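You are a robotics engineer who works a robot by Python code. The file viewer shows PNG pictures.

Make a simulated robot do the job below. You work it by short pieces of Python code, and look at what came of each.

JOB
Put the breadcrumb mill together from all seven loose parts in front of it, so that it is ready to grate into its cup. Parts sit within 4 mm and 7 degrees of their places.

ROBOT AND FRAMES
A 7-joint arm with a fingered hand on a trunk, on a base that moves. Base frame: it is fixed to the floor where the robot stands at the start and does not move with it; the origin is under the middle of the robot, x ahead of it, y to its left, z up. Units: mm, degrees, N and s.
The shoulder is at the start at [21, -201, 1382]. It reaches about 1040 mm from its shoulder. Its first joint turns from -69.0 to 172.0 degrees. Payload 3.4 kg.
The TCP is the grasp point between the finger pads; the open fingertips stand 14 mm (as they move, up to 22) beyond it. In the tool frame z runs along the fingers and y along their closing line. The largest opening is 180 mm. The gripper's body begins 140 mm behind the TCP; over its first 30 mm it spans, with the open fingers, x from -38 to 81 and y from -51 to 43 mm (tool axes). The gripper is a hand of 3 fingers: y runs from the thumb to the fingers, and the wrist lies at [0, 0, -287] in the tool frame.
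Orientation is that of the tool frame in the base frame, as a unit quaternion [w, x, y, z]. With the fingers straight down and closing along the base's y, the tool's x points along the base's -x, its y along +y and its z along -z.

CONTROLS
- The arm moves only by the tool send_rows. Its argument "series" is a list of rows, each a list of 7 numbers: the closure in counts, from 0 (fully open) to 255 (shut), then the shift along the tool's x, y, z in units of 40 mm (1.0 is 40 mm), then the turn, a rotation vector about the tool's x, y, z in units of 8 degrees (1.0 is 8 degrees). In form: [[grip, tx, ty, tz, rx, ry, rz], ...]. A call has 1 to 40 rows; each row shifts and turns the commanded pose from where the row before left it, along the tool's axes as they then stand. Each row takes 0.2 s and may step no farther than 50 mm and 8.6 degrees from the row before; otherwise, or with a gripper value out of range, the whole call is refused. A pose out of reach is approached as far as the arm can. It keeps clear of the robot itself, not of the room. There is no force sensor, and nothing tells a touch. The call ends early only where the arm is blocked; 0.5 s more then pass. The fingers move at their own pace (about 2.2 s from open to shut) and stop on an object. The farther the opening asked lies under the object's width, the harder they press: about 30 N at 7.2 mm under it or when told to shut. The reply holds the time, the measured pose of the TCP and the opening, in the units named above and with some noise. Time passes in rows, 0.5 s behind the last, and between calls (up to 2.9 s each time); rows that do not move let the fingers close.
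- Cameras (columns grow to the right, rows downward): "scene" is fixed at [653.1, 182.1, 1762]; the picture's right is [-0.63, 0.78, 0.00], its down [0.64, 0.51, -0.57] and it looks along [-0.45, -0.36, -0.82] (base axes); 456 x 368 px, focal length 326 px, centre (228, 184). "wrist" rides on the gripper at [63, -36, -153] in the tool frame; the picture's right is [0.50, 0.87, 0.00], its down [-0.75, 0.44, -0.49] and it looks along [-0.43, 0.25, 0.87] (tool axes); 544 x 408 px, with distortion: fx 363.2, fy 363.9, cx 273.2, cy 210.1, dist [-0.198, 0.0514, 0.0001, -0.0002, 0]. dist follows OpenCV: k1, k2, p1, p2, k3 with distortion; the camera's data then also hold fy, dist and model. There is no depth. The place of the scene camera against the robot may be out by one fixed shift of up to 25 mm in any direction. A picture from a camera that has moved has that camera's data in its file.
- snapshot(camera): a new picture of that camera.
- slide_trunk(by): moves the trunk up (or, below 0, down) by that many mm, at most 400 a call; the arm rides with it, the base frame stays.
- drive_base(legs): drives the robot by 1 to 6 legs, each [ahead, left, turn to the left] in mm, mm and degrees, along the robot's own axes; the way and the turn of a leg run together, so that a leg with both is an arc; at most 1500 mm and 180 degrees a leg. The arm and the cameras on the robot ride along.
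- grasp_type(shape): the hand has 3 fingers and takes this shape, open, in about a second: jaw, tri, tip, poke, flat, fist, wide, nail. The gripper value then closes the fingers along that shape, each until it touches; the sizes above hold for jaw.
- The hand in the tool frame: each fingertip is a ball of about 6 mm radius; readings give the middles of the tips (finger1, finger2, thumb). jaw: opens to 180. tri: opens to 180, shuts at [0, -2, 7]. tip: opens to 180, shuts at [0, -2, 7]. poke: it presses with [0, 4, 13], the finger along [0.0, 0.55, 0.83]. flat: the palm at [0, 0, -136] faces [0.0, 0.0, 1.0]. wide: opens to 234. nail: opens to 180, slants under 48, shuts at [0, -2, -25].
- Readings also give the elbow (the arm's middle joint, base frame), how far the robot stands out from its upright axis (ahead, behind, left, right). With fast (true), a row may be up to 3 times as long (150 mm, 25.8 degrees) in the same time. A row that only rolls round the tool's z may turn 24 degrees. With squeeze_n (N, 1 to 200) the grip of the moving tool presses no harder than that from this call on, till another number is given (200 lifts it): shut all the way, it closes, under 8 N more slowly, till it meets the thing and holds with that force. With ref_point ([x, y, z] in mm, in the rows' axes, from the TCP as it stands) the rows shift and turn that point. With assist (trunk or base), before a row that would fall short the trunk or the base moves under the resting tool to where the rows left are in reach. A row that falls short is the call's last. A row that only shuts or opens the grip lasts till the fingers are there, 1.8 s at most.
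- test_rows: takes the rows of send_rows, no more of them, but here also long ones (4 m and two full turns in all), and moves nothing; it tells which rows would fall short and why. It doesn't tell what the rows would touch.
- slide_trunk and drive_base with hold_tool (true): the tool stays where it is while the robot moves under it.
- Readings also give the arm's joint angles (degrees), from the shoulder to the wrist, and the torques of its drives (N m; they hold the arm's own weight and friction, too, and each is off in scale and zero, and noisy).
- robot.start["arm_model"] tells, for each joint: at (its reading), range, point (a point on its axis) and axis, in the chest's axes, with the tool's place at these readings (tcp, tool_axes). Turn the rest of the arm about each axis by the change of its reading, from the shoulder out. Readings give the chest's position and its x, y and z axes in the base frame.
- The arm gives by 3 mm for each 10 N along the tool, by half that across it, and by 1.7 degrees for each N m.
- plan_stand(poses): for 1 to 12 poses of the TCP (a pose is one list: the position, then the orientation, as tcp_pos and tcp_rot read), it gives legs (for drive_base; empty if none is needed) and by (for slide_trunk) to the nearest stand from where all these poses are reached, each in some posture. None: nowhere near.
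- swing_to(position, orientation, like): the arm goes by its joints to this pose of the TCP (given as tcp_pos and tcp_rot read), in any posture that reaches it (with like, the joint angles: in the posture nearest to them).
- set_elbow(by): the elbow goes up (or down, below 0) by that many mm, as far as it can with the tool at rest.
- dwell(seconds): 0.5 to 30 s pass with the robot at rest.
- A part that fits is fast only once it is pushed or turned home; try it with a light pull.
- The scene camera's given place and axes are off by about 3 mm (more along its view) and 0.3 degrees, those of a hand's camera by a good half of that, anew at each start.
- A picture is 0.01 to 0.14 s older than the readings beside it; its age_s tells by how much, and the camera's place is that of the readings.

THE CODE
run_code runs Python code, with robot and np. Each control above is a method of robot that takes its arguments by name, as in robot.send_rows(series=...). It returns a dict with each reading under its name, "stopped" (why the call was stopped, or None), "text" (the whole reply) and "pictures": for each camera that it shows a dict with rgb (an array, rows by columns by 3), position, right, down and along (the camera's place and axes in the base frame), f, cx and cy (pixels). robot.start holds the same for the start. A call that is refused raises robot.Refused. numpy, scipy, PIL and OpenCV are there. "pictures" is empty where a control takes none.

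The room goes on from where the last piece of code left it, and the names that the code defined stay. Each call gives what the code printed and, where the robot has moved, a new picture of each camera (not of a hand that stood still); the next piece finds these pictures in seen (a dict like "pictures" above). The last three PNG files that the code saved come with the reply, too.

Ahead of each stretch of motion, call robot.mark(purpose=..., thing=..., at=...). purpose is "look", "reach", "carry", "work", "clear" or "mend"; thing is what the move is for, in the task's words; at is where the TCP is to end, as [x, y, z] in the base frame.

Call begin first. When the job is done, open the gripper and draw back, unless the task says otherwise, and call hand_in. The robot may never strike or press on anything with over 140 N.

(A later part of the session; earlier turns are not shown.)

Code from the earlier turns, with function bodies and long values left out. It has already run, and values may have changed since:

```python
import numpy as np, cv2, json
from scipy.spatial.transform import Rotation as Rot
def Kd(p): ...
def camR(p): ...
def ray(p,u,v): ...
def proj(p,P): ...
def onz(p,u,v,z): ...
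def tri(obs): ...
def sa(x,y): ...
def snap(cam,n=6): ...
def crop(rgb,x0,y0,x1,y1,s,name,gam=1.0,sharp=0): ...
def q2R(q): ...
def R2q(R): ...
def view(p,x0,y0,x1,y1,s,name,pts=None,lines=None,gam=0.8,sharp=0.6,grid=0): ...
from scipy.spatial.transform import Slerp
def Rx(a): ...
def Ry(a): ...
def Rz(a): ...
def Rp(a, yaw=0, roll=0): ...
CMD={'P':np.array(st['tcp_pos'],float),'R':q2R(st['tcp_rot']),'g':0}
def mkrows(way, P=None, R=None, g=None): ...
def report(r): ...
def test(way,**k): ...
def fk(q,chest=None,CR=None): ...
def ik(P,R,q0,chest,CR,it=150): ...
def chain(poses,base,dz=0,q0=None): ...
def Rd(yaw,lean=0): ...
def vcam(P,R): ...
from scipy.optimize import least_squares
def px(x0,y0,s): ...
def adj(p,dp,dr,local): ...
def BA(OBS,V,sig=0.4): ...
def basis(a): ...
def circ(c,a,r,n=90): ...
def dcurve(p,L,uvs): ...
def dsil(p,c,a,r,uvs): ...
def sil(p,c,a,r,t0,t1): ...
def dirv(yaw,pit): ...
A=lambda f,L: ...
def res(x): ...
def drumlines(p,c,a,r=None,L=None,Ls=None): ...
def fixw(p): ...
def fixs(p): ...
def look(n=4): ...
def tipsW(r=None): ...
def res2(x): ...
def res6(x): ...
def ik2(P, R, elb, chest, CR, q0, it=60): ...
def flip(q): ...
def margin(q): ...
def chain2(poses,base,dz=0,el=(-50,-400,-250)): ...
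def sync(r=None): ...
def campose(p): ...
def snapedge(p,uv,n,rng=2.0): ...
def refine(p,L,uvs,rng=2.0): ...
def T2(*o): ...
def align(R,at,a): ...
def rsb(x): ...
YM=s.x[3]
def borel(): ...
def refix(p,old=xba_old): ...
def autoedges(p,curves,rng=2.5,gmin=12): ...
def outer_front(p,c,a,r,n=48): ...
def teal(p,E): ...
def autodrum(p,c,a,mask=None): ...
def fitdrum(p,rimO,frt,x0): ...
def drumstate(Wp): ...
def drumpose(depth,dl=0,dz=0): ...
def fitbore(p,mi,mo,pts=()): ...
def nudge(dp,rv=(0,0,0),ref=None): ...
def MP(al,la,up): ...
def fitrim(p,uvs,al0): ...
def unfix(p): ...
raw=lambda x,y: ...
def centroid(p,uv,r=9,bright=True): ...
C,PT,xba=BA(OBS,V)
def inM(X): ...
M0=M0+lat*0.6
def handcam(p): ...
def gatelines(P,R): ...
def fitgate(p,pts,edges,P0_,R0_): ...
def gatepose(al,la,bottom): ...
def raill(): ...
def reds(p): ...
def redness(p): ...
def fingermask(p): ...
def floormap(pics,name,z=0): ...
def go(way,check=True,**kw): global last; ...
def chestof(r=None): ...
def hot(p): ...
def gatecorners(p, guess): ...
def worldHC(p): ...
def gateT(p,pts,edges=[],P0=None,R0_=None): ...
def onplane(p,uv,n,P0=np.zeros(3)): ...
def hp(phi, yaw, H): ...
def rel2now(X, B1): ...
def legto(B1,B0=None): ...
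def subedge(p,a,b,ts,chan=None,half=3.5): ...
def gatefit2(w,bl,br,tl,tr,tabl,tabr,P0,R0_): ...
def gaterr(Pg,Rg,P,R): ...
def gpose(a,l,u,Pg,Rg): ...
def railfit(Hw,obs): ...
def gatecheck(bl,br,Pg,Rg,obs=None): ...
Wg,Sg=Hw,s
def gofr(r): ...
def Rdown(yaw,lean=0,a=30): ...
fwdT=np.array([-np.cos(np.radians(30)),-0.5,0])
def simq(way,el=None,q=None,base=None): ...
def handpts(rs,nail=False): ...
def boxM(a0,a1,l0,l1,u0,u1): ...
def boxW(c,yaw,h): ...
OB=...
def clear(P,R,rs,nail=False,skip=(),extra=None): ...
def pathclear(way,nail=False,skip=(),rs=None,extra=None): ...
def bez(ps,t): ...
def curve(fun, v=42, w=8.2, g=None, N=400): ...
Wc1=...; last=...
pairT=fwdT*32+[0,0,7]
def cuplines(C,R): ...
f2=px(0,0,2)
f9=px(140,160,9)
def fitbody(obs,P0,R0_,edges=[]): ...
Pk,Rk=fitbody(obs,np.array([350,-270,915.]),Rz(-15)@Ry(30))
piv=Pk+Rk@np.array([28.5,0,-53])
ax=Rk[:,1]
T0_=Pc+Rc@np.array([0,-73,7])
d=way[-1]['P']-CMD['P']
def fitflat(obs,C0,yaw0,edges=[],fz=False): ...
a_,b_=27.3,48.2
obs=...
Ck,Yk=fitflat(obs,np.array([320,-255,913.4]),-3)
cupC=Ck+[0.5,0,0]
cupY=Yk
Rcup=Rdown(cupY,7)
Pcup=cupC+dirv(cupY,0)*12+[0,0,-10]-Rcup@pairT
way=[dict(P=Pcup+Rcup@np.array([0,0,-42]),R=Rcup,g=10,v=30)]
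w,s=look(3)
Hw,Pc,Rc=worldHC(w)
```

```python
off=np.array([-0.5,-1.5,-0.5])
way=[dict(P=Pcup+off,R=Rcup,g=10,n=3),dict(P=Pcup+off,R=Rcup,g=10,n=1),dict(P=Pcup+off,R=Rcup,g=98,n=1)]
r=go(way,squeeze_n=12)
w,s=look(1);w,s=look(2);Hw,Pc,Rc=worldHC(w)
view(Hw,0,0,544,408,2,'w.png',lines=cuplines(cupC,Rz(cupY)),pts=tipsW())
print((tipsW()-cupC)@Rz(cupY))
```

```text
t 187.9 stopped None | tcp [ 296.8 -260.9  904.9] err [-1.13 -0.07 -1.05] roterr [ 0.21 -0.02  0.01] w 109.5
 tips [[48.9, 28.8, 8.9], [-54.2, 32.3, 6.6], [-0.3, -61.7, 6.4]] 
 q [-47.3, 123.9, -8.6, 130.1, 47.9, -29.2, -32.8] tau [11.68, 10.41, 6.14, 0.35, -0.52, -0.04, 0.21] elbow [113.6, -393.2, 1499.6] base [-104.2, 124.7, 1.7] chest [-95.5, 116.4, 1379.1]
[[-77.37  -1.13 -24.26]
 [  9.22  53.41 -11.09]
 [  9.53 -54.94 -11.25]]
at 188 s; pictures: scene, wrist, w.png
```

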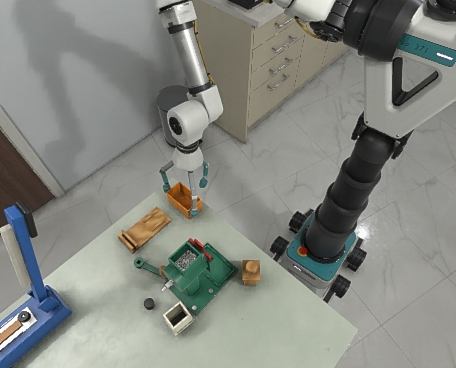

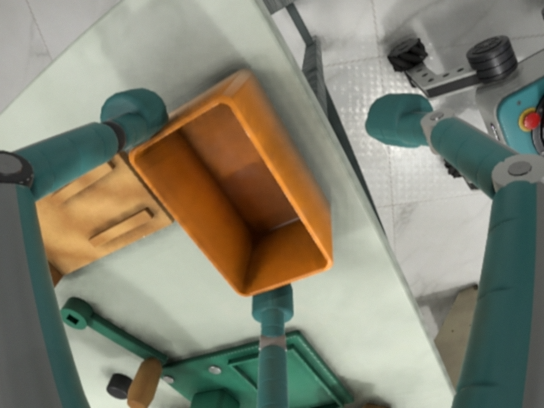

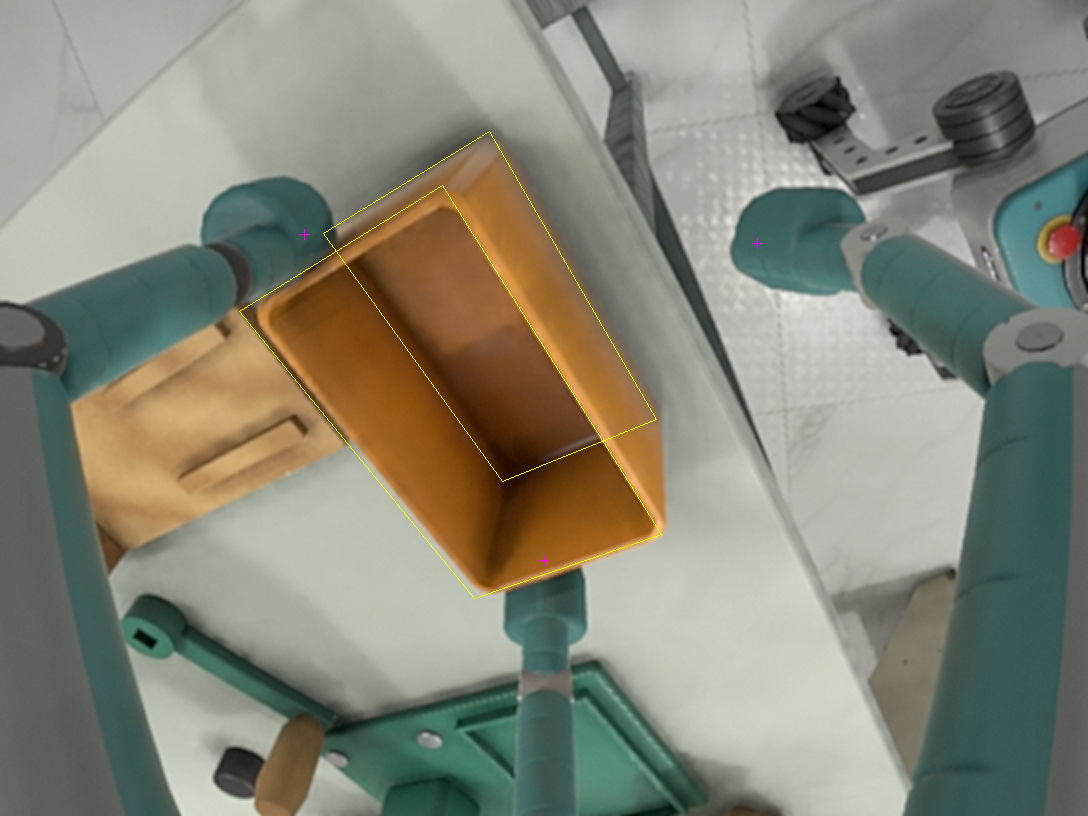

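```python
r=go([dict(P=CMD['P'],R=CMD['R'],g=240,n=1)],squeeze_n=12)
w,s=look(1);w,s=look(2);Hw,Pc,Rc=worldHC(w)
view(Hw,0,0,544,408,2,'w.png',lines=cuplines(cupC,Rz(cupY)),pts=tipsW())
print((tipsW()-cupC)@Rz(cupY))
```

```text
t 189.0 stopped None | tcp [ 296.9 -260.8  905.3] err [-1.03  0.03 -0.65] roterr [ 0.24 -0.13  0.01] w 92.0
 tips [[27.0, 15.8, 6.3], [-49.9, 36.2, 7.3], [0.0, -57.0, 7.5]] 
 q [-47.2, 123.9, -8.6, 130.2, 47.9, -29.2, -32.8] tau [11.68, 9.52, 5.47, 0.57, -0.59, 0.05, 0.12] elbow [111.5, -395.7, 1500.7] base [-104.2, 124.7, 1.7] chest [-95.6, 116.4, 1379.1]
[[-52.3   -1.34 -18.23]
 [  3.78  54.76 -11.99]
 [  7.18 -50.91 -12.22]]
at 189 s; pictures: scene, wrist, w.png
```

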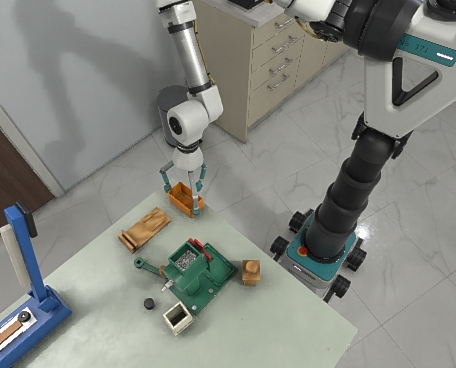

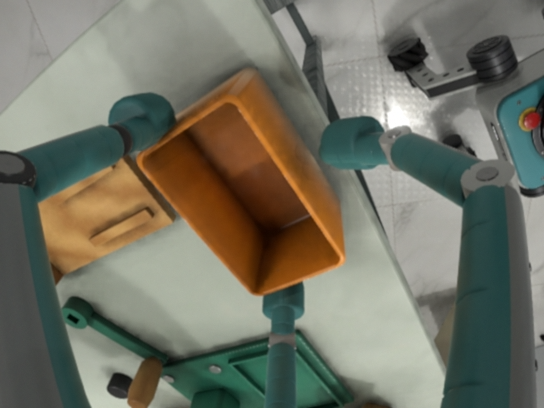

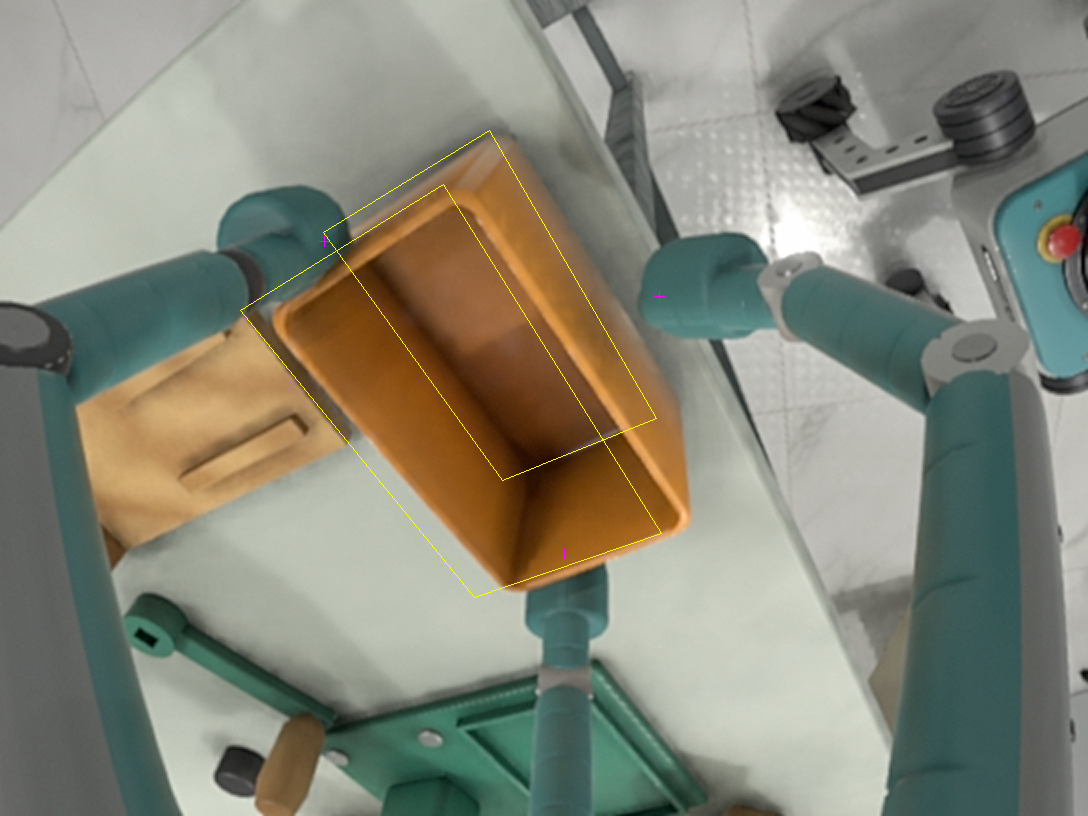

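```python
r=go([dict(P=CMD['P'],R=CMD['R'],g=240,n=2)],squeeze_n=12)
w,s=look(1);w,s=look(3);Hw,Pc,Rc=worldHC(w)
view(Hw,100,50,400,330,3,'w.png',pts=tipsW())
print((tipsW()-cupC)@Rz(cupY))
```

```text
t 189.5 stopped None | tcp [ 296.9 -260.8  905.1] err [-1.03  0.03 -0.85] roterr [ 0.24 -0.13  0.01] w 92.2
 tips [[27.0, 15.8, 6.3], [-50.6, 36.4, 7.1], [0.0, -57.0, 7.5]] 
 q [-47.2, 123.9, -8.6, 130.2, 47.9, -29.2, -32.8] tau [11.62, 10.77, 5.61, 0.24, -0.52, -0.02, 0.13] elbow [111.5, -395.7, 1500.7] base [-104.2, 124.7, 1.7] chest [-95.5, 116.4, 1379.1]
[[-52.3   -1.34 -18.43]
 [  4.25  55.28 -11.93]
 [  7.18 -50.91 -12.42]]
at 190 s; pictures: scene, wrist, w.png
```

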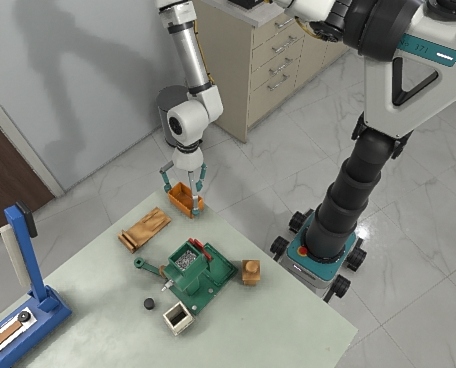

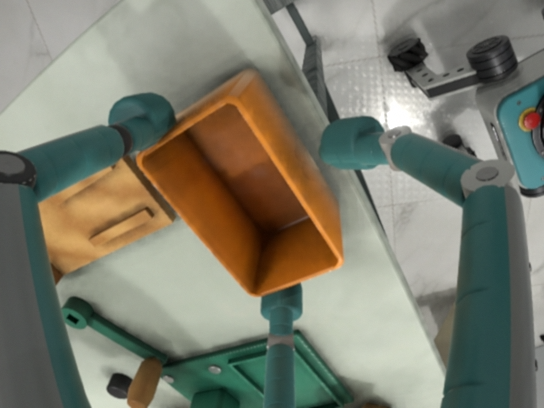

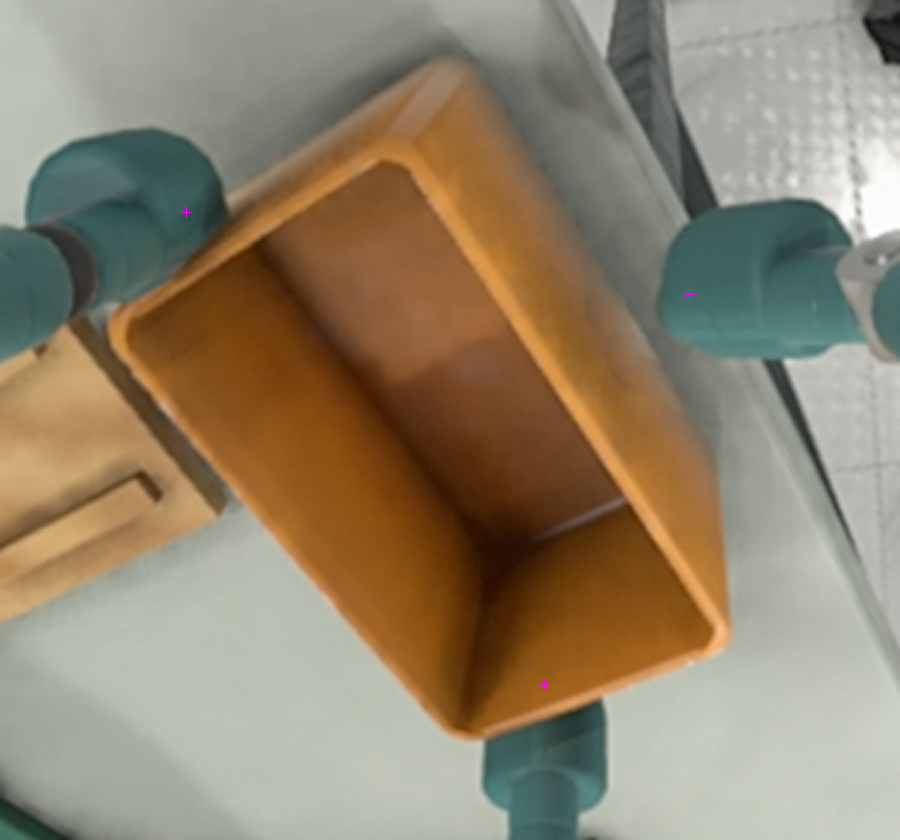

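```python
f3=px(100,50,3)
gray=lambda im: im.mean(2)
rb=lambda im: im[:,:,0]-im[:,:,2]
ts=np.linspace(.1,.9,9)
E=dict(far=subedge(Hw,f3(120,352),f3(446,727),ts,rb,2.5),left=subedge(Hw,f3(612,694),f3(715,657),ts,rb,2.5),
 nearin=subedge(Hw,f3(417,176),f3(712,625),ts,gray,1.8),rightin=subedge(Hw,f3(140,322),f3(375,162),ts,gray,1.8),
 nearbot=subedge(Hw,f3(475,75),f3(712,450),ts,rb,3),rightbot=subedge(Hw,f3(240,192),f3(430,64),ts,rb,2.5),
 farin=subedge(Hw,f3(135,355),f3(452,718),ts,gray,1.2),leftin=subedge(Hw,f3(480,729),f3(700,652),ts,gray,1.2))
def cupmodel(a,b,t,h):
    return dict(far=((a,-b,0),(a,b,0)),left=((a,b,0),(-a,b,0)),nearin=((-a+t,-b,0),(-a+t,b,0)),rightin=((a,-b+t,0),(-a,-b+t,0)),
     nearbot=((-a,-b,-h),(-a,b,-h)),rightbot=((a,-b,-h),(-a,-b,-h)),farin=((a-t,-b,0),(a-t,b,0)),leftin=((a,b-t,0),(-a,b-t,0)))
def rs(x):
    C=np.array([x[0],x[1],860+x[6]]);R=Rz(x[2]);M=cupmodel(*x[3:7])
    return np.concatenate([dcurve(Hw,C+np.linspace(*M[k],10)@R.T,E[k]) for k in E]+[[(x[6]-53.3)*0.5]])
s_=least_squares(rs,[314,-260,-6,28,48.5,2,53.3]);print(s_.x,s_.fun.round(1))
cupC=np.array([s_.x[0],s_.x[1],860+s_.x[6]]);cupY=s_.x[2]
print('tips (camera pose)',(Pc+np.array(last['fingertips'])@Rc.T-cupC)@Rz(cupY))
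print('tips (readings)',(tipsW()-cupC)@Rz(cupY), Pc-CMD['P'])
```

```text
[ 313.49 -256.7    -1.5    28.52   49.76    2.48   52.47] [-0.2 -0.1 -0.   0.   0.1  0.1  0.2  0.1 -0.   0.2  0.1  0.1  0.1  0.   0.1  0.1  0.  -0.1  0.5  0.5  0.3  0.1 -0.  -0.1 -0.1 -0.4 -0.1 -0.2 -0.3 -0.1 -0.1
 -0.2 -0.1 -0.2  0.2 -0.  -0.1 -0.1 -0.4 -0.  -0.3  0.   0.1 -0.  -0.   0.7  0.5  0.1  0.  -0.3 -0.1  0.2  0.1  0.2 -0.6 -0.5 -0.4  0.   0.2  0.3  0.2  0.4
  0.5  0.6  0.4  0.3  0.1 -0.1 -0.1 -0.5 -0.5 -0.7 -0.4]
tips (camera pose) [[-46.78  -2.29 -18.12]
 [ 12.02  52.   -11.69]
 [ 10.66 -54.21 -12.25]]
tips (readings) [[-46.7   -3.09 -17.49]
 [ 12.09  51.2  -10.99]
 [ 10.73 -55.01 -11.49]] [-1.07  0.83 -1.53]
at 190 s; pictures: none, as the robot has not moved
```

```python
robot.mark(purpose='mend',thing='cup',at=[284,-259,910])
r=go([dict(P=CMD['P'],R=CMD['R'],g=62,n=1)])
w,s=look(1);w,s=look(3);Hw,Pc,Rc=worldHC(w)
CA,CB,CT,CH=28.5,49.7,2.5,52.8
def cupfit(Hw,C0,R0_,free=False,keys=None):
    M=cupmodel(CA,CB,CT,CH);C,R=C0.copy(),R0_.copy()
    spec=dict(far=(rb,),left=(rb,),nearin=(gray,),rightin=(gray,),nearbot=(rb,),rightbot=(rb,))
    keys=keys or list(spec)
    for half in (7,4,2.5,2):
        E={}
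        for k in keys:
            X=C+np.linspace(*M[k],11)@R.T;uv=proj(Hw,X)
            idx=range(2,9) if k!='left' else range(7,10)
            if k=='rightbot': idx=range(5,10)
            E[k]=np.array([subedge(Hw,uv[i],uv[i+1],[0],spec[k][0],half)[0] for i in idx])
        def pose(x): return (C+x[:3],Rot.from_rotvec(np.radians(x[3:6])).as_matrix()@R) if free else (C+[x[0],x[1],0],Rz(x[2])@R)
        def rs(x):
            C1,R1=pose(x);return np.concatenate([dcurve(Hw,C1+np.linspace(*M[k],10)@R1.T,E[k]) for k in E])
        s_=least_squares(rs,np.zeros(6 if free else 3),loss='soft_l1',f_scale=0.4);C,R=pose(s_.x)
    print('rms',np.sqrt((s_.fun**2).mean()).round(2),'C',C,'ypr',Rot.from_matrix(R).as_euler('ZYX',degrees=True));return C,R
C1,R1=cupfit(Hw,np.array([315.5,-258.5,912.8]),Rz(-2.7))
view(Hw,100,50,400,330,3,'w.png',pts=tipsW(),lines=cuplines(C1,R1))
```

```text
t 191.5 stopped None | tcp [ 297.  -260.8  905.1] err [-0.93  0.03 -0.85] roterr [ 0.21 -0.02  0.01] w 136.7
 tips [[63.7, 36.2, 7.3], [-65.2, 37.8, 7.1], [-0.8, -75.8, 7.1]] 
 q [-47.2, 124.0, -8.5, 130.2, 47.9, -29.3, -32.7] tau [11.88, 9.96, 5.65, 0.78, -0.51, 0.11, 0.1] elbow [111.5, -395.7, 1500.7] base [-104.2, 124.7, 1.7] chest [-95.5, 116.4, 1379.1]
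rms 0.14 C [ 314.34 -257.01  912.8 ] ypr [-1.41  0.    0.  ]
at 192 s; pictures: scene, wrist, w.png
```

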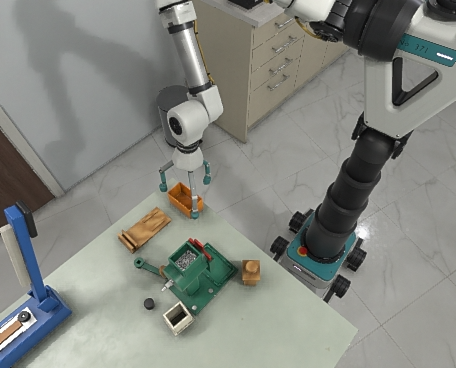

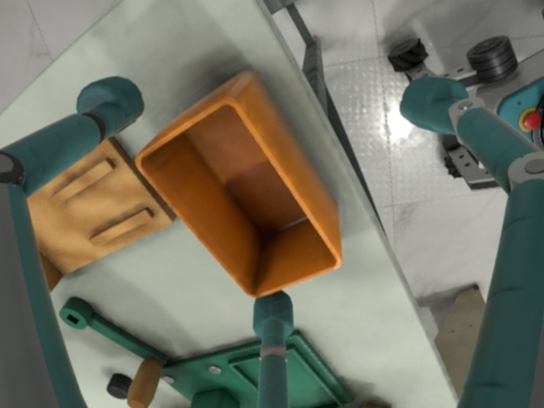

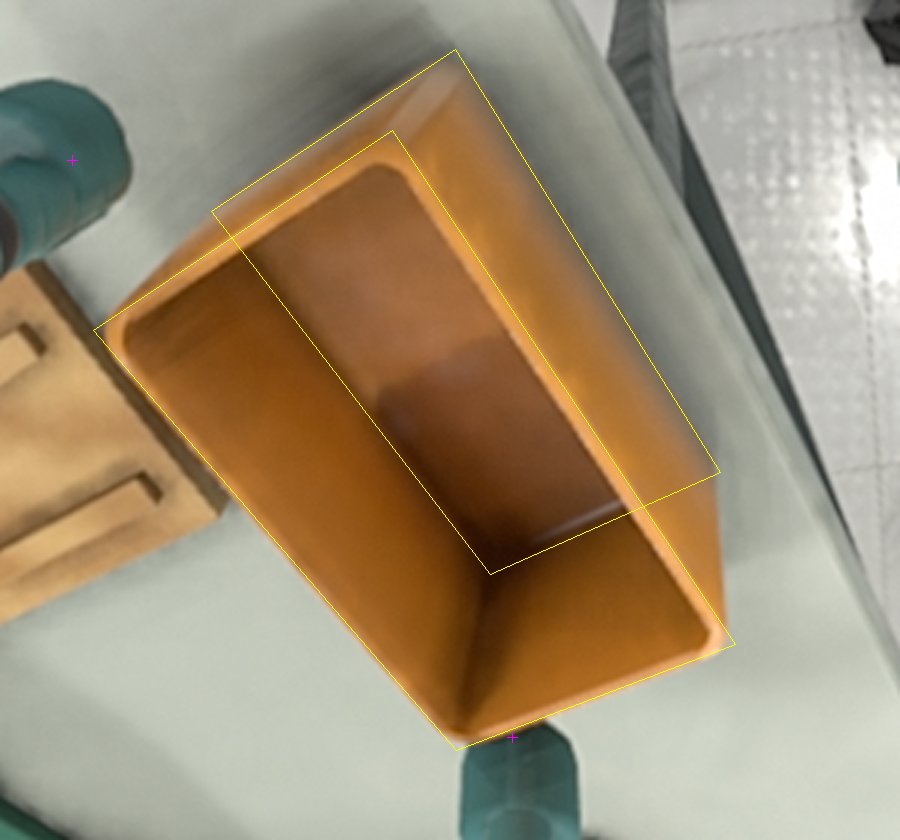

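```python
cupC,cupY=C1,-1.41
Rcup=Rdown(cupY,7);pairT=fwdT*32.2+[0,0,7]
Pcup=cupC+dirv(cupY,0)*(-0.5)+[0,0,-8]-Rcup@pairT
r=go([dict(P=Pcup+[0,-0.5,1],R=Rcup,g=62,n=2)])
w,s=look(1);w,s=look(3);Hw,Pc,Rc=worldHC(w)
C1,R1=cupfit(Hw,cupC,Rz(cupY))
print('pair line in cup',(Pc+Rc@pairT-C1)@R1,np.degrees(Rot.from_matrix(R1.T@Rc@Rdown(0,7).T).as_rotvec()))
```

```text
t 192.5 stopped None | tcp [ 280.1 -257.3  907.4] err [-0.93 -0.61 -1.42] roterr [ 0.19 -0.09  0.19] w 136.5
 tips [[63.7, 36.2, 7.3], [-65.2, 37.8, 7.1], [-0.8, -75.8, 7.1]] 
 q [-44.8, 122.5, -11.6, 132.4, 45.1, -29.9, -34.0] tau [11.39, 10.2, 5.03, 1.1, -0.61, 0.0, 0.04] elbow [102.3, -401.9, 1500.1] base [-104.1, 124.7, 1.7] chest [-95.6, 116.4, 1379.1]
rms 0.32 C [ 314.6  -256.46  912.8 ] ypr [-1.6  0.   0. ]
pair line in cup [-1.64 -1.25 -7.98] [ 0.43 -0.04  0.27]
at 193 s; pictures: scene, wrist
```

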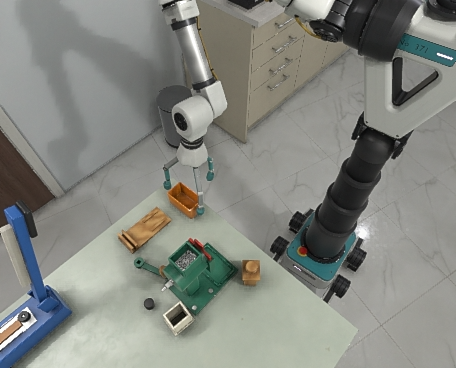

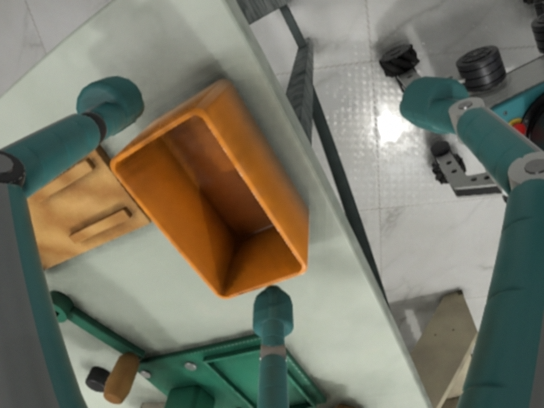

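```python
P=CMD['P']+[0.5,0.5,0]
robot.mark(purpose='carry',thing='cup',at=[385,-58,915])
r=go([dict(P=CMD['P'],R=Rcup,g=112,n=1),dict(P=P,R=Rcup,g=112,n=2),dict(P=P+[3,3,28],R=Rcup,g=112,n=3)],squeeze_n=10)
w,s=look(1);w,s=look(3);Hw,Pc,Rc=worldHC(w)
C2,R2=cupfit(Hw,cupC+[-1,5,28],Rz(cupY+1.5),free=True)
print('tips in cup',(Pc+np.array(last['fingertips'])@Rc.T-C2)@R2)
view(Hw,80,50,380,330,3,'w.png',pts=tipsW(),lines=cuplines(C2,R2))
```

```text
t 195.0 stopped None | tcp [ 284.7 -253.3  936.9] err [ 0.17 -0.11  0.08] roterr [ 0.31 -0.07  0.09] w 100.5
 tips [[41.4, 23.6, 8.1], [-52.8, 33.6, 7.0], [0.4, -60.3, 7.8]] 
 q [-39.3, 126.5, -14.4, 134.9, 49.5, -28.2, -35.0] tau [11.83, 11.91, 5.49, 0.64, -0.45, 0.13, 0.07] elbow [102.1, -385.7, 1533.1] base [-104.2, 124.7, 1.7] chest [-95.5, 116.3, 1379.1]
rms 0.17 C [ 314.46 -249.62  942.84] ypr [-1.38  0.35 -0.36]
tips in cup [[-77.39  -3.61 -20.76]
 [ -1.55  51.97  -9.23]
 [ -0.62 -55.93 -11.34]]
at 195 s; pictures: scene, wrist, w.png
```

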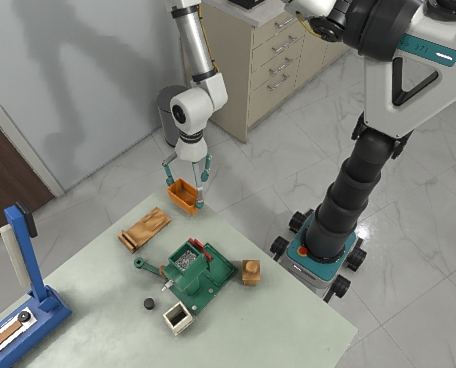

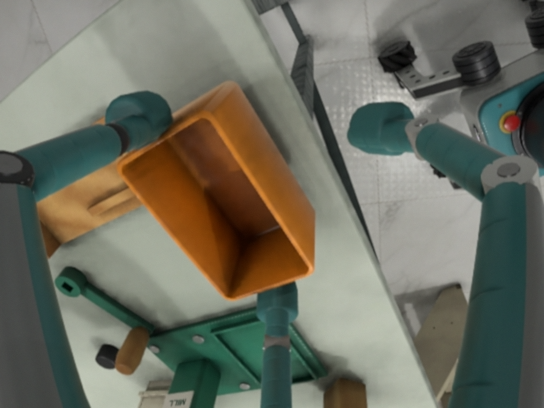

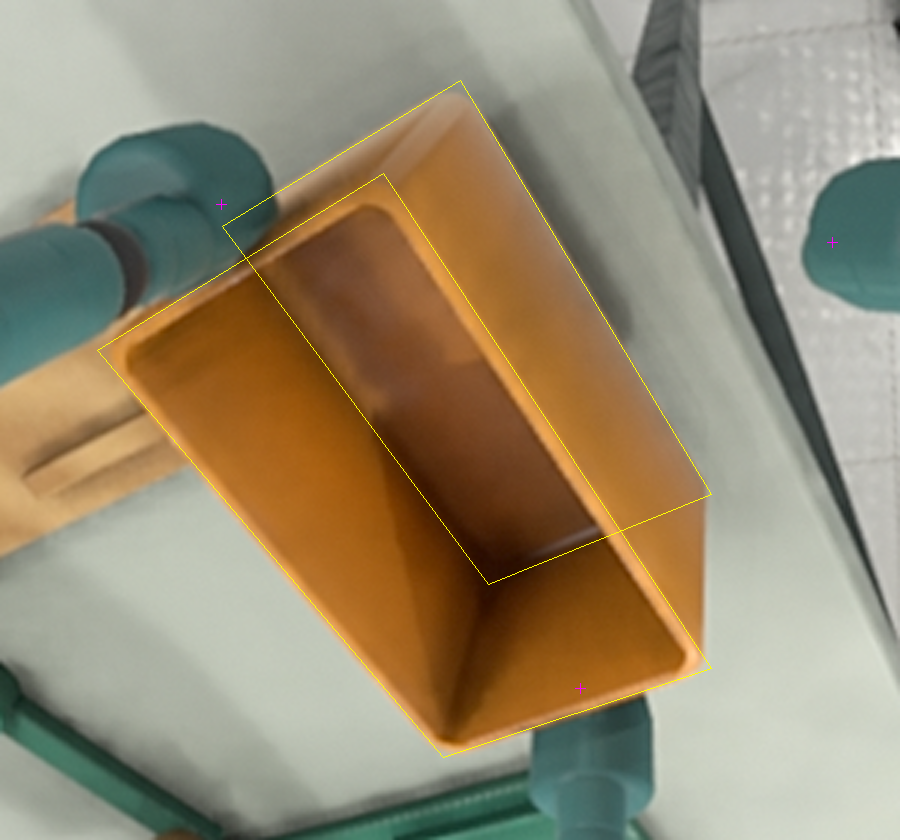

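```python
Hc1=worldHC(Wc1)[0]
view(Hc1,300,285,390,400,9,'a.png',gam=0.8)
f20=px(232,252,20)
for z in (930,935,940): print(z,[onz(Sg,*f20(*uv),z)[:2] for uv in [(205,160),(555,160),(560,550),(215,555)]],[onz(Hc1,*f2(*uv),z)[:2] for uv in [(621,740),(752,705)]])
cT=Rc.T@(C2-Pc);cR=Rc.T@R2
def cuppose(a,l,z):
    R=Rz(YM)@cR.T;B=MP(a,l,0);B[2]=z+CH
    return dict(P=B-R@cT,R=R)
print(cuppose(-38,0,882))
```

```text
930 [array([372.44,   7.27]), array([343.54,  43.04]), array([385.35,  73.93]), array([413.35,  40.29])] [array([408.33,  36.92]), array([341.9 ,  40.46])]
935 [array([374.15,   8.35]), array([345.42,  43.91]), array([386.98,  74.61]), array([414.81,  41.17])] [array([404.21,  30.15]), array([339.46,  33.59])]
940 [array([375.86,   9.44]), array([347.31,  44.77]), array([388.61,  75.29]), array([416.27,  42.05])] [array([400.08,  23.37]), array([337.01,  26.73])]
{'P': array([383.87, -61.63, 928.11]), 'R': array([[-0.89, -0.44,  0.13],
       [-0.44,  0.9 ,  0.  ],
       [-0.12, -0.05, -0.99]])}
at 195 s; pictures: a.png
```

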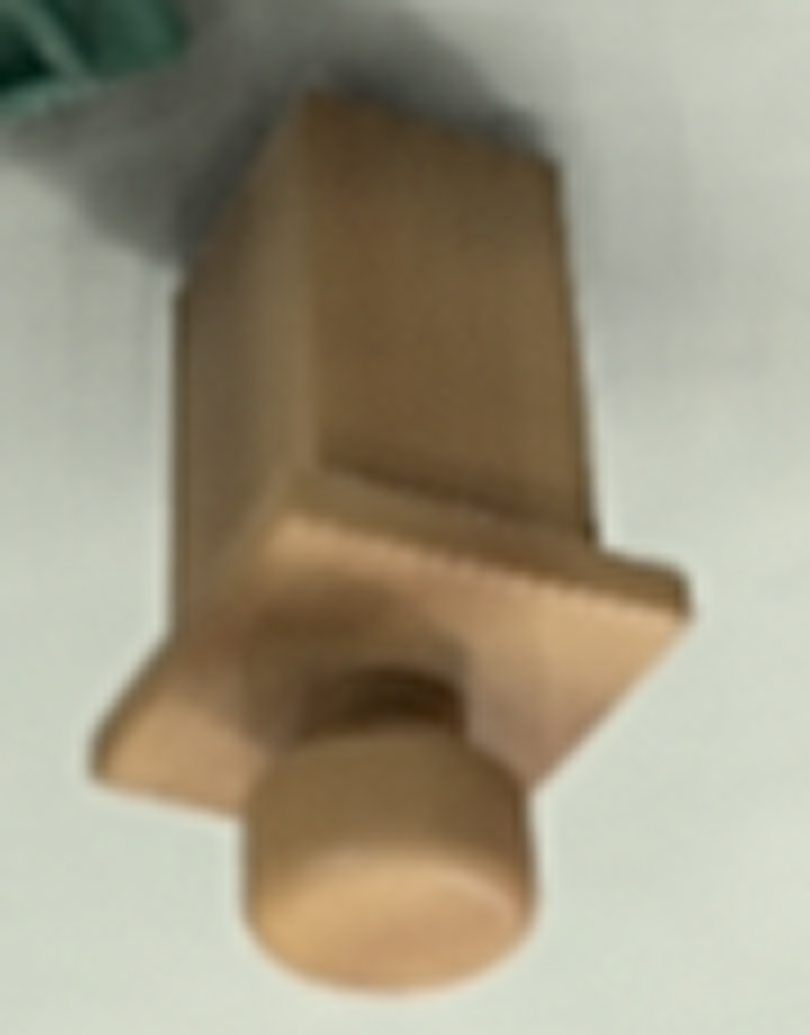

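```python
OB['pusher']=boxW([378,40.5,894],39.3,[26.5,23,34.5]);OB['knob']=boxW([378,40.5,941],0,[13,13,13]);OB.pop('cup',None)
t=cuppose(-38,0,881);Pa,Ra=CMD['P'].copy(),CMD['R'].copy()
sl_=Slerp([0,1],Rot.from_matrix([Ra,t['R']]))
ease=lambda u:u*u*(3-2*u)
way=[dict(P=bez([Pa,[360,-200,945],[384,-120,940],t['P']],u),R=sl_(u).as_matrix(),n=1) for u in [ease(x)*0.6+0.4*x for x in np.linspace(0,1,10)[1:]]]
print(pathclear(way,rs=[48,62,60]))
r=go(way)
w,s=look(1);w,s=look(3);Hw,Pc,Rc=worldHC(w)
C3,R3=cupfit(Hw,Pc+Rc@cT,Rc@cR,free=True)
def trayl(z=872,a0=-68,a1=-8,b=51):
    return [np.array([MP(a,l,z-M0[2]) for a,l in[(a0,b),(a0,-b),(a1,-b),(a1,b),(a0,b)]])]
view(Hw,80,40,380,330,3,'w.png',lines=cuplines(C3,R3)+trayl())
view(Hw,150,50,350,250,5,'a.png',gam=0.7)
view(s,185,220,265,300,12,'s.png',lines=cuplines(C3,R3)+trayl())
```

```text
{'rails': (17, 6), 'gate': (20, 6), 'barrel': (28, 6), 'pusher': (31, 8), 'knob': (32, 8)}
t 197.5 stopped None | tcp [382.5 -60.8 926.9] err [-1.37  0.83 -0.21] roterr [ 0.06 -0.15 -0.18] w 98.9
 tips [[39.0, 21.9, 7.5], [-52.8, 33.6, 7.0], [0.4, -60.3, 7.8]] 
 q [-66.4, 143.1, 26.6, 126.5, 63.1, -40.4, -19.8] tau [17.19, 2.57, 7.54, 0.04, -0.83, 0.09, 0.05] elbow [237.9, -285.9, 1480.4] base [-104.1, 124.7, 1.7] chest [-94.6, 118.9, 1380.5]
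rms 0.19 C [412.68 -59.74 934.15] ypr [-3.87  0.63  0.07]
at 198 s; pictures: scene, wrist, w.png, a.png, s.png
```

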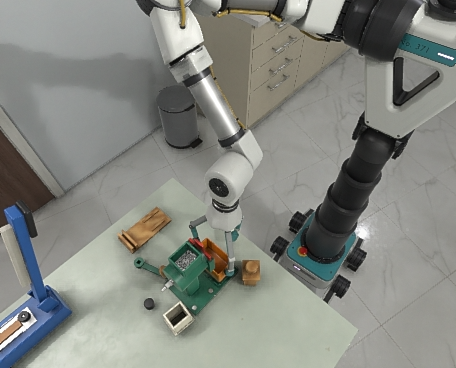

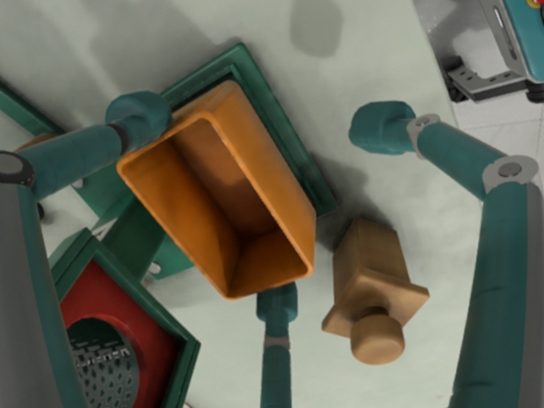

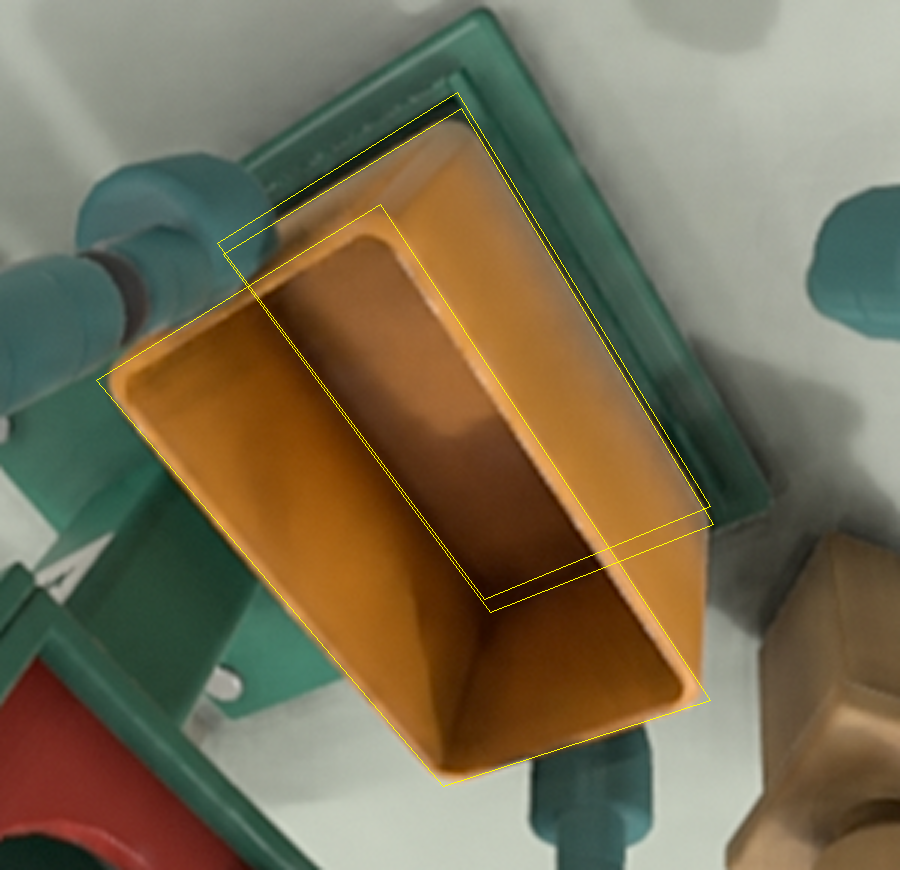

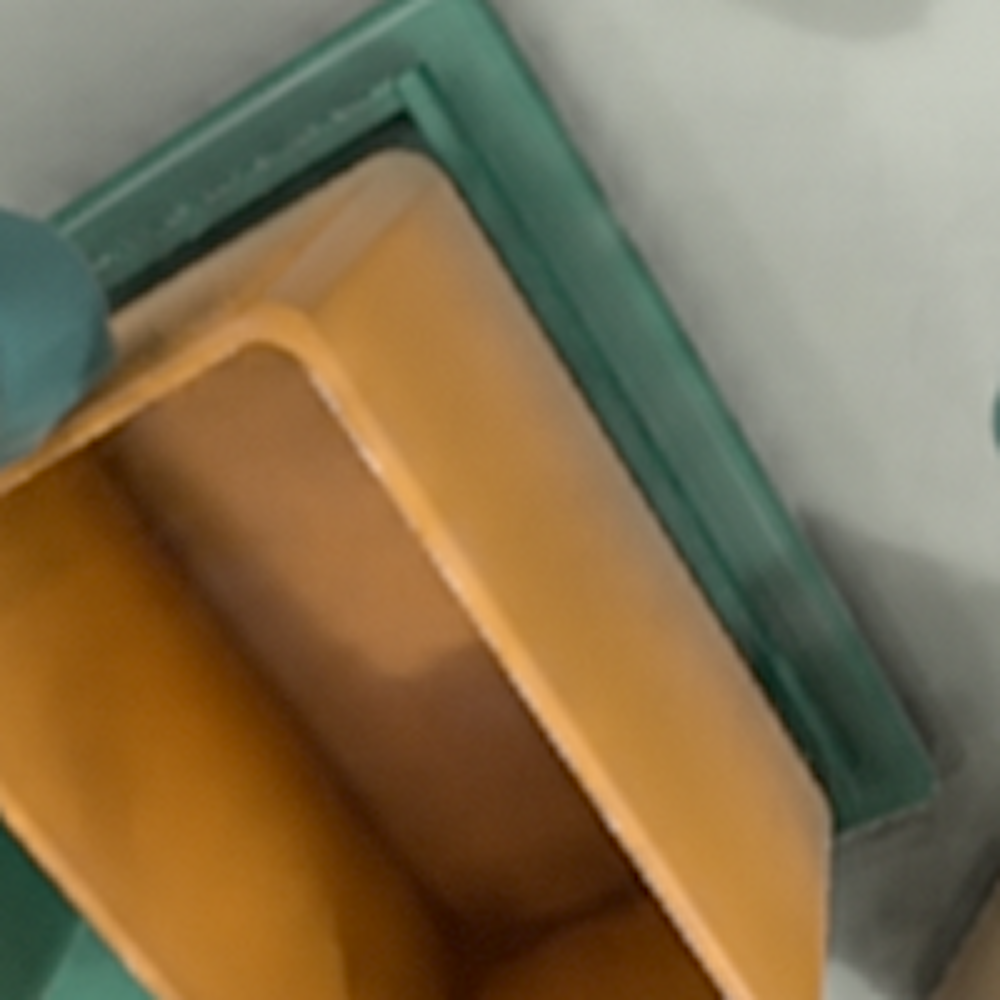

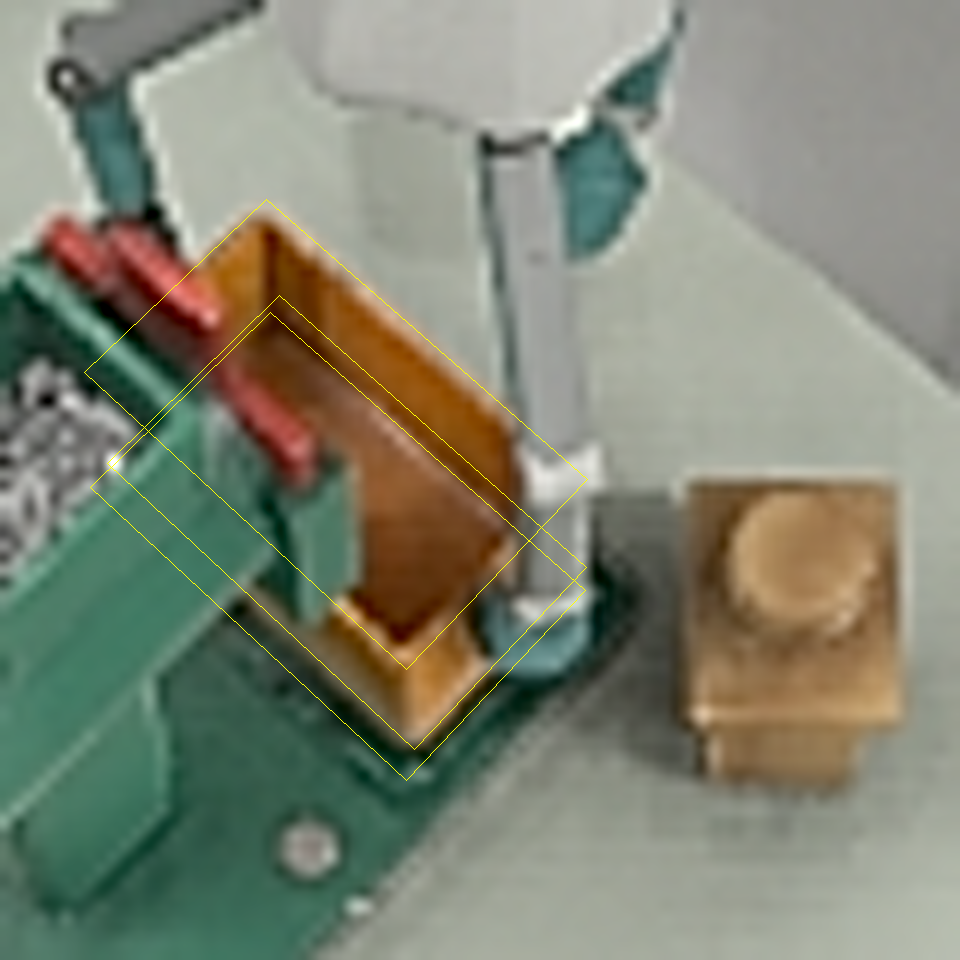

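```python
fa=px(150,50,5)
print('cam',inM(Hw['position']))
print('tray',[inM(onz(Hw,*fa(*uv),872))[0][:2] for uv in [(408,112),(112,291),(432,158)]])
print('lip outer near',[inM(onz(Hw,*fa(*uv),872))[0][:2] for uv in [(415,72),(855,790),(640,450)]])
print('cup bottom',[inM(C3+R3@np.array([a*CA,b*CB,-CH]))[0] for a,b in[(-1,-1),(-1,1),(1,1),(1,-1)]])
print('bolt',inM(onz(Hw,*px(80,40,3)(225,684),870.3)),inM(PT['boltNL']))
```

```text
cam [[-127.63  -68.57   61.94]]
tray [array([-67.01, -50.59]), array([-24.24, -51.05]), array([-66.54, -44.88])]
lip outer near [array([-70.11, -53.92]), array([-70.72,  51.56]), array([-69.42,  -3.22])]
cup bottom [array([ -69.76,  -49.36, -128.66]), array([ -69.44,   50.04, -128.54]), array([ -12.44,   49.86, -129.17]), array([ -12.76,  -49.54, -129.29])]
bolt [[  75.03   45.85 -139.96]] [[  16.96   45.86 -140.14]]
at 198 s; pictures: none, as the robot has not moved
```

```python
t1=nudge(Rz(YM)@np.array([4.2,0,-4]),rv=(0,0,0.15))
way=[dict(t1,n=2)]
print(test(way+[dict(P=t1['P']+[0,0,-13],R=t1['R'])]))
r=go(way)
w,s=look(1);w,s=look(3);Hw,Pc,Rc=worldHC(w)
C3,R3=cupfit(Hw,Pc+Rc@cT,Rc@cR,free=True)
print('cup bottom',[inM(C3+R3@np.array([a*CA,b*CB,-CH]))[0] for a,b in[(-1,-1),(-1,1),(1,1),(1,-1)]])
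view(Hw,150,50,350,250,5,'a.png',gam=0.7,lines=trayl(872,-67,-7,50.8))
```

```text
every row is in reach
fingertips at the last pose, as now bent (base frame): [[345.0, -59.0, 897.0], [421.0, -8.0, 907.0], [415.0, -116.0, 906.0]]
t 198.8 stopped None | tcp [387.4 -61.4 923.5] err [-0.66  0.5   0.39] roterr [ 0.14 -0.01 -0.21] w 96.7
 tips [[35.4, 18.8, 7.6], [-51.7, 34.5, 7.2], [0.0, -59.4, 7.2]] 
 q [-67.0, 143.5, 26.6, 125.4, 63.5, -39.8, -20.4] tau [17.8, 2.94, 7.42, -0.6, -0.7, 0.04, 0.08] elbow [239.6, -284.0, 1478.3] base [-104.2, 124.7, 1.7] chest [-94.5, 119.0, 1380.5]
rms 0.21 C [416.18 -59.51 929.57] ypr [-2.66  0.89  0.05]
cup bottom [array([ -65.47,  -49.54, -133.08]), array([ -67.24,   49.85, -133.  ]), array([ -10.26,   50.87, -133.89]), array([  -8.48,  -48.52, -133.97])]
at 199 s; pictures: scene, wrist, a.png
```

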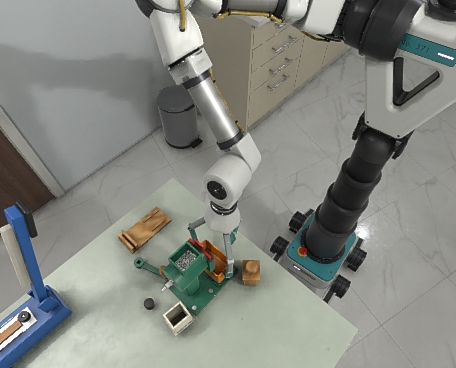

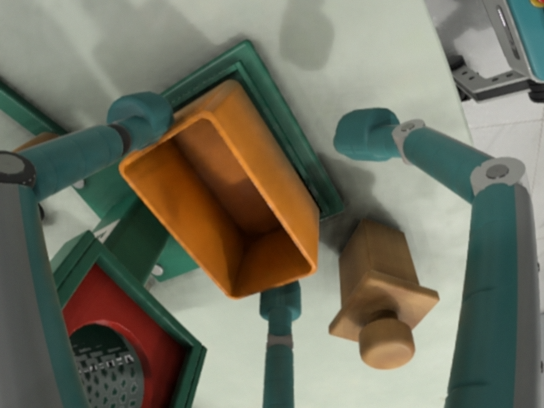

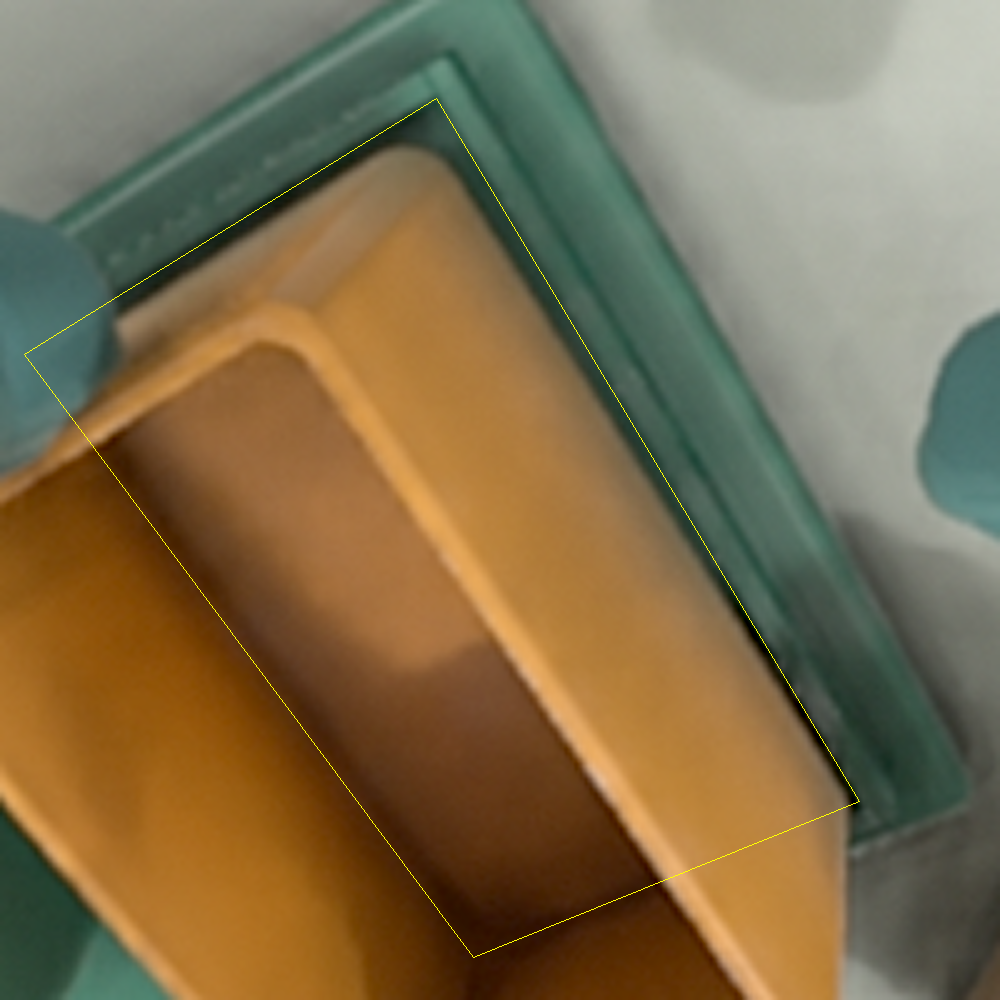

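```python
refc=Rc.T@(C3-Pc)
t1=nudge(Rz(YM)@np.array([2.2,-0.5,-1]),rv=(0,0,-1.2),ref=refc)
way=[dict(t1,n=1),dict(P=t1['P']+[0,0,-10],R=t1['R'],n=3)]
r=go(way)
w,s=look(1);w,s=look(3);Hw,Pc,Rc=worldHC(w)
C3,R3=cupfit(Hw,Pc+Rc@refc,Rz(YM),free=True)
print('cup bottom',[inM(C3+R3@np.array([a*CA,b*CB,-CH]))[0] for a,b in[(-1,-1),(-1,1),(1,1),(1,-1)]])
view(Hw,150,50,350,250,5,'a.png',gam=0.7)
view(s,185,220,265,300,12,'s.png')
```

```text
t 200.3 stopped None | tcp [389.2 -62.2 914.6] err [-0.99 -0.3   2.49] roterr [ 0.02 -0.29  0.04] w 103.1
 tips [[45.9, 26.5, 6.5], [-51.7, 34.5, 7.2], [-0.1, -60.0, 6.9]] 
 q [-66.3, 146.2, 23.6, 124.6, 62.0, -36.6, -16.8] tau [17.5, 2.18, 6.1, -1.95, -0.81, 0.01, 0.12] elbow [245.1, -267.9, 1484.6] base [-104.2, 124.7, 1.7] chest [-95.0, 117.6, 1379.5]
rms 0.17 C [417.96 -60.45 922.11] ypr [-3.91 -0.44 -0.14]
cup bottom [array([ -63.5 ,  -49.91, -141.04]), array([ -63.1 ,   49.49, -141.29]), array([  -6.1 ,   49.26, -140.85]), array([  -6.5 ,  -50.13, -140.61])]
at 200 s; pictures: scene, wrist, a.png, s.png
```

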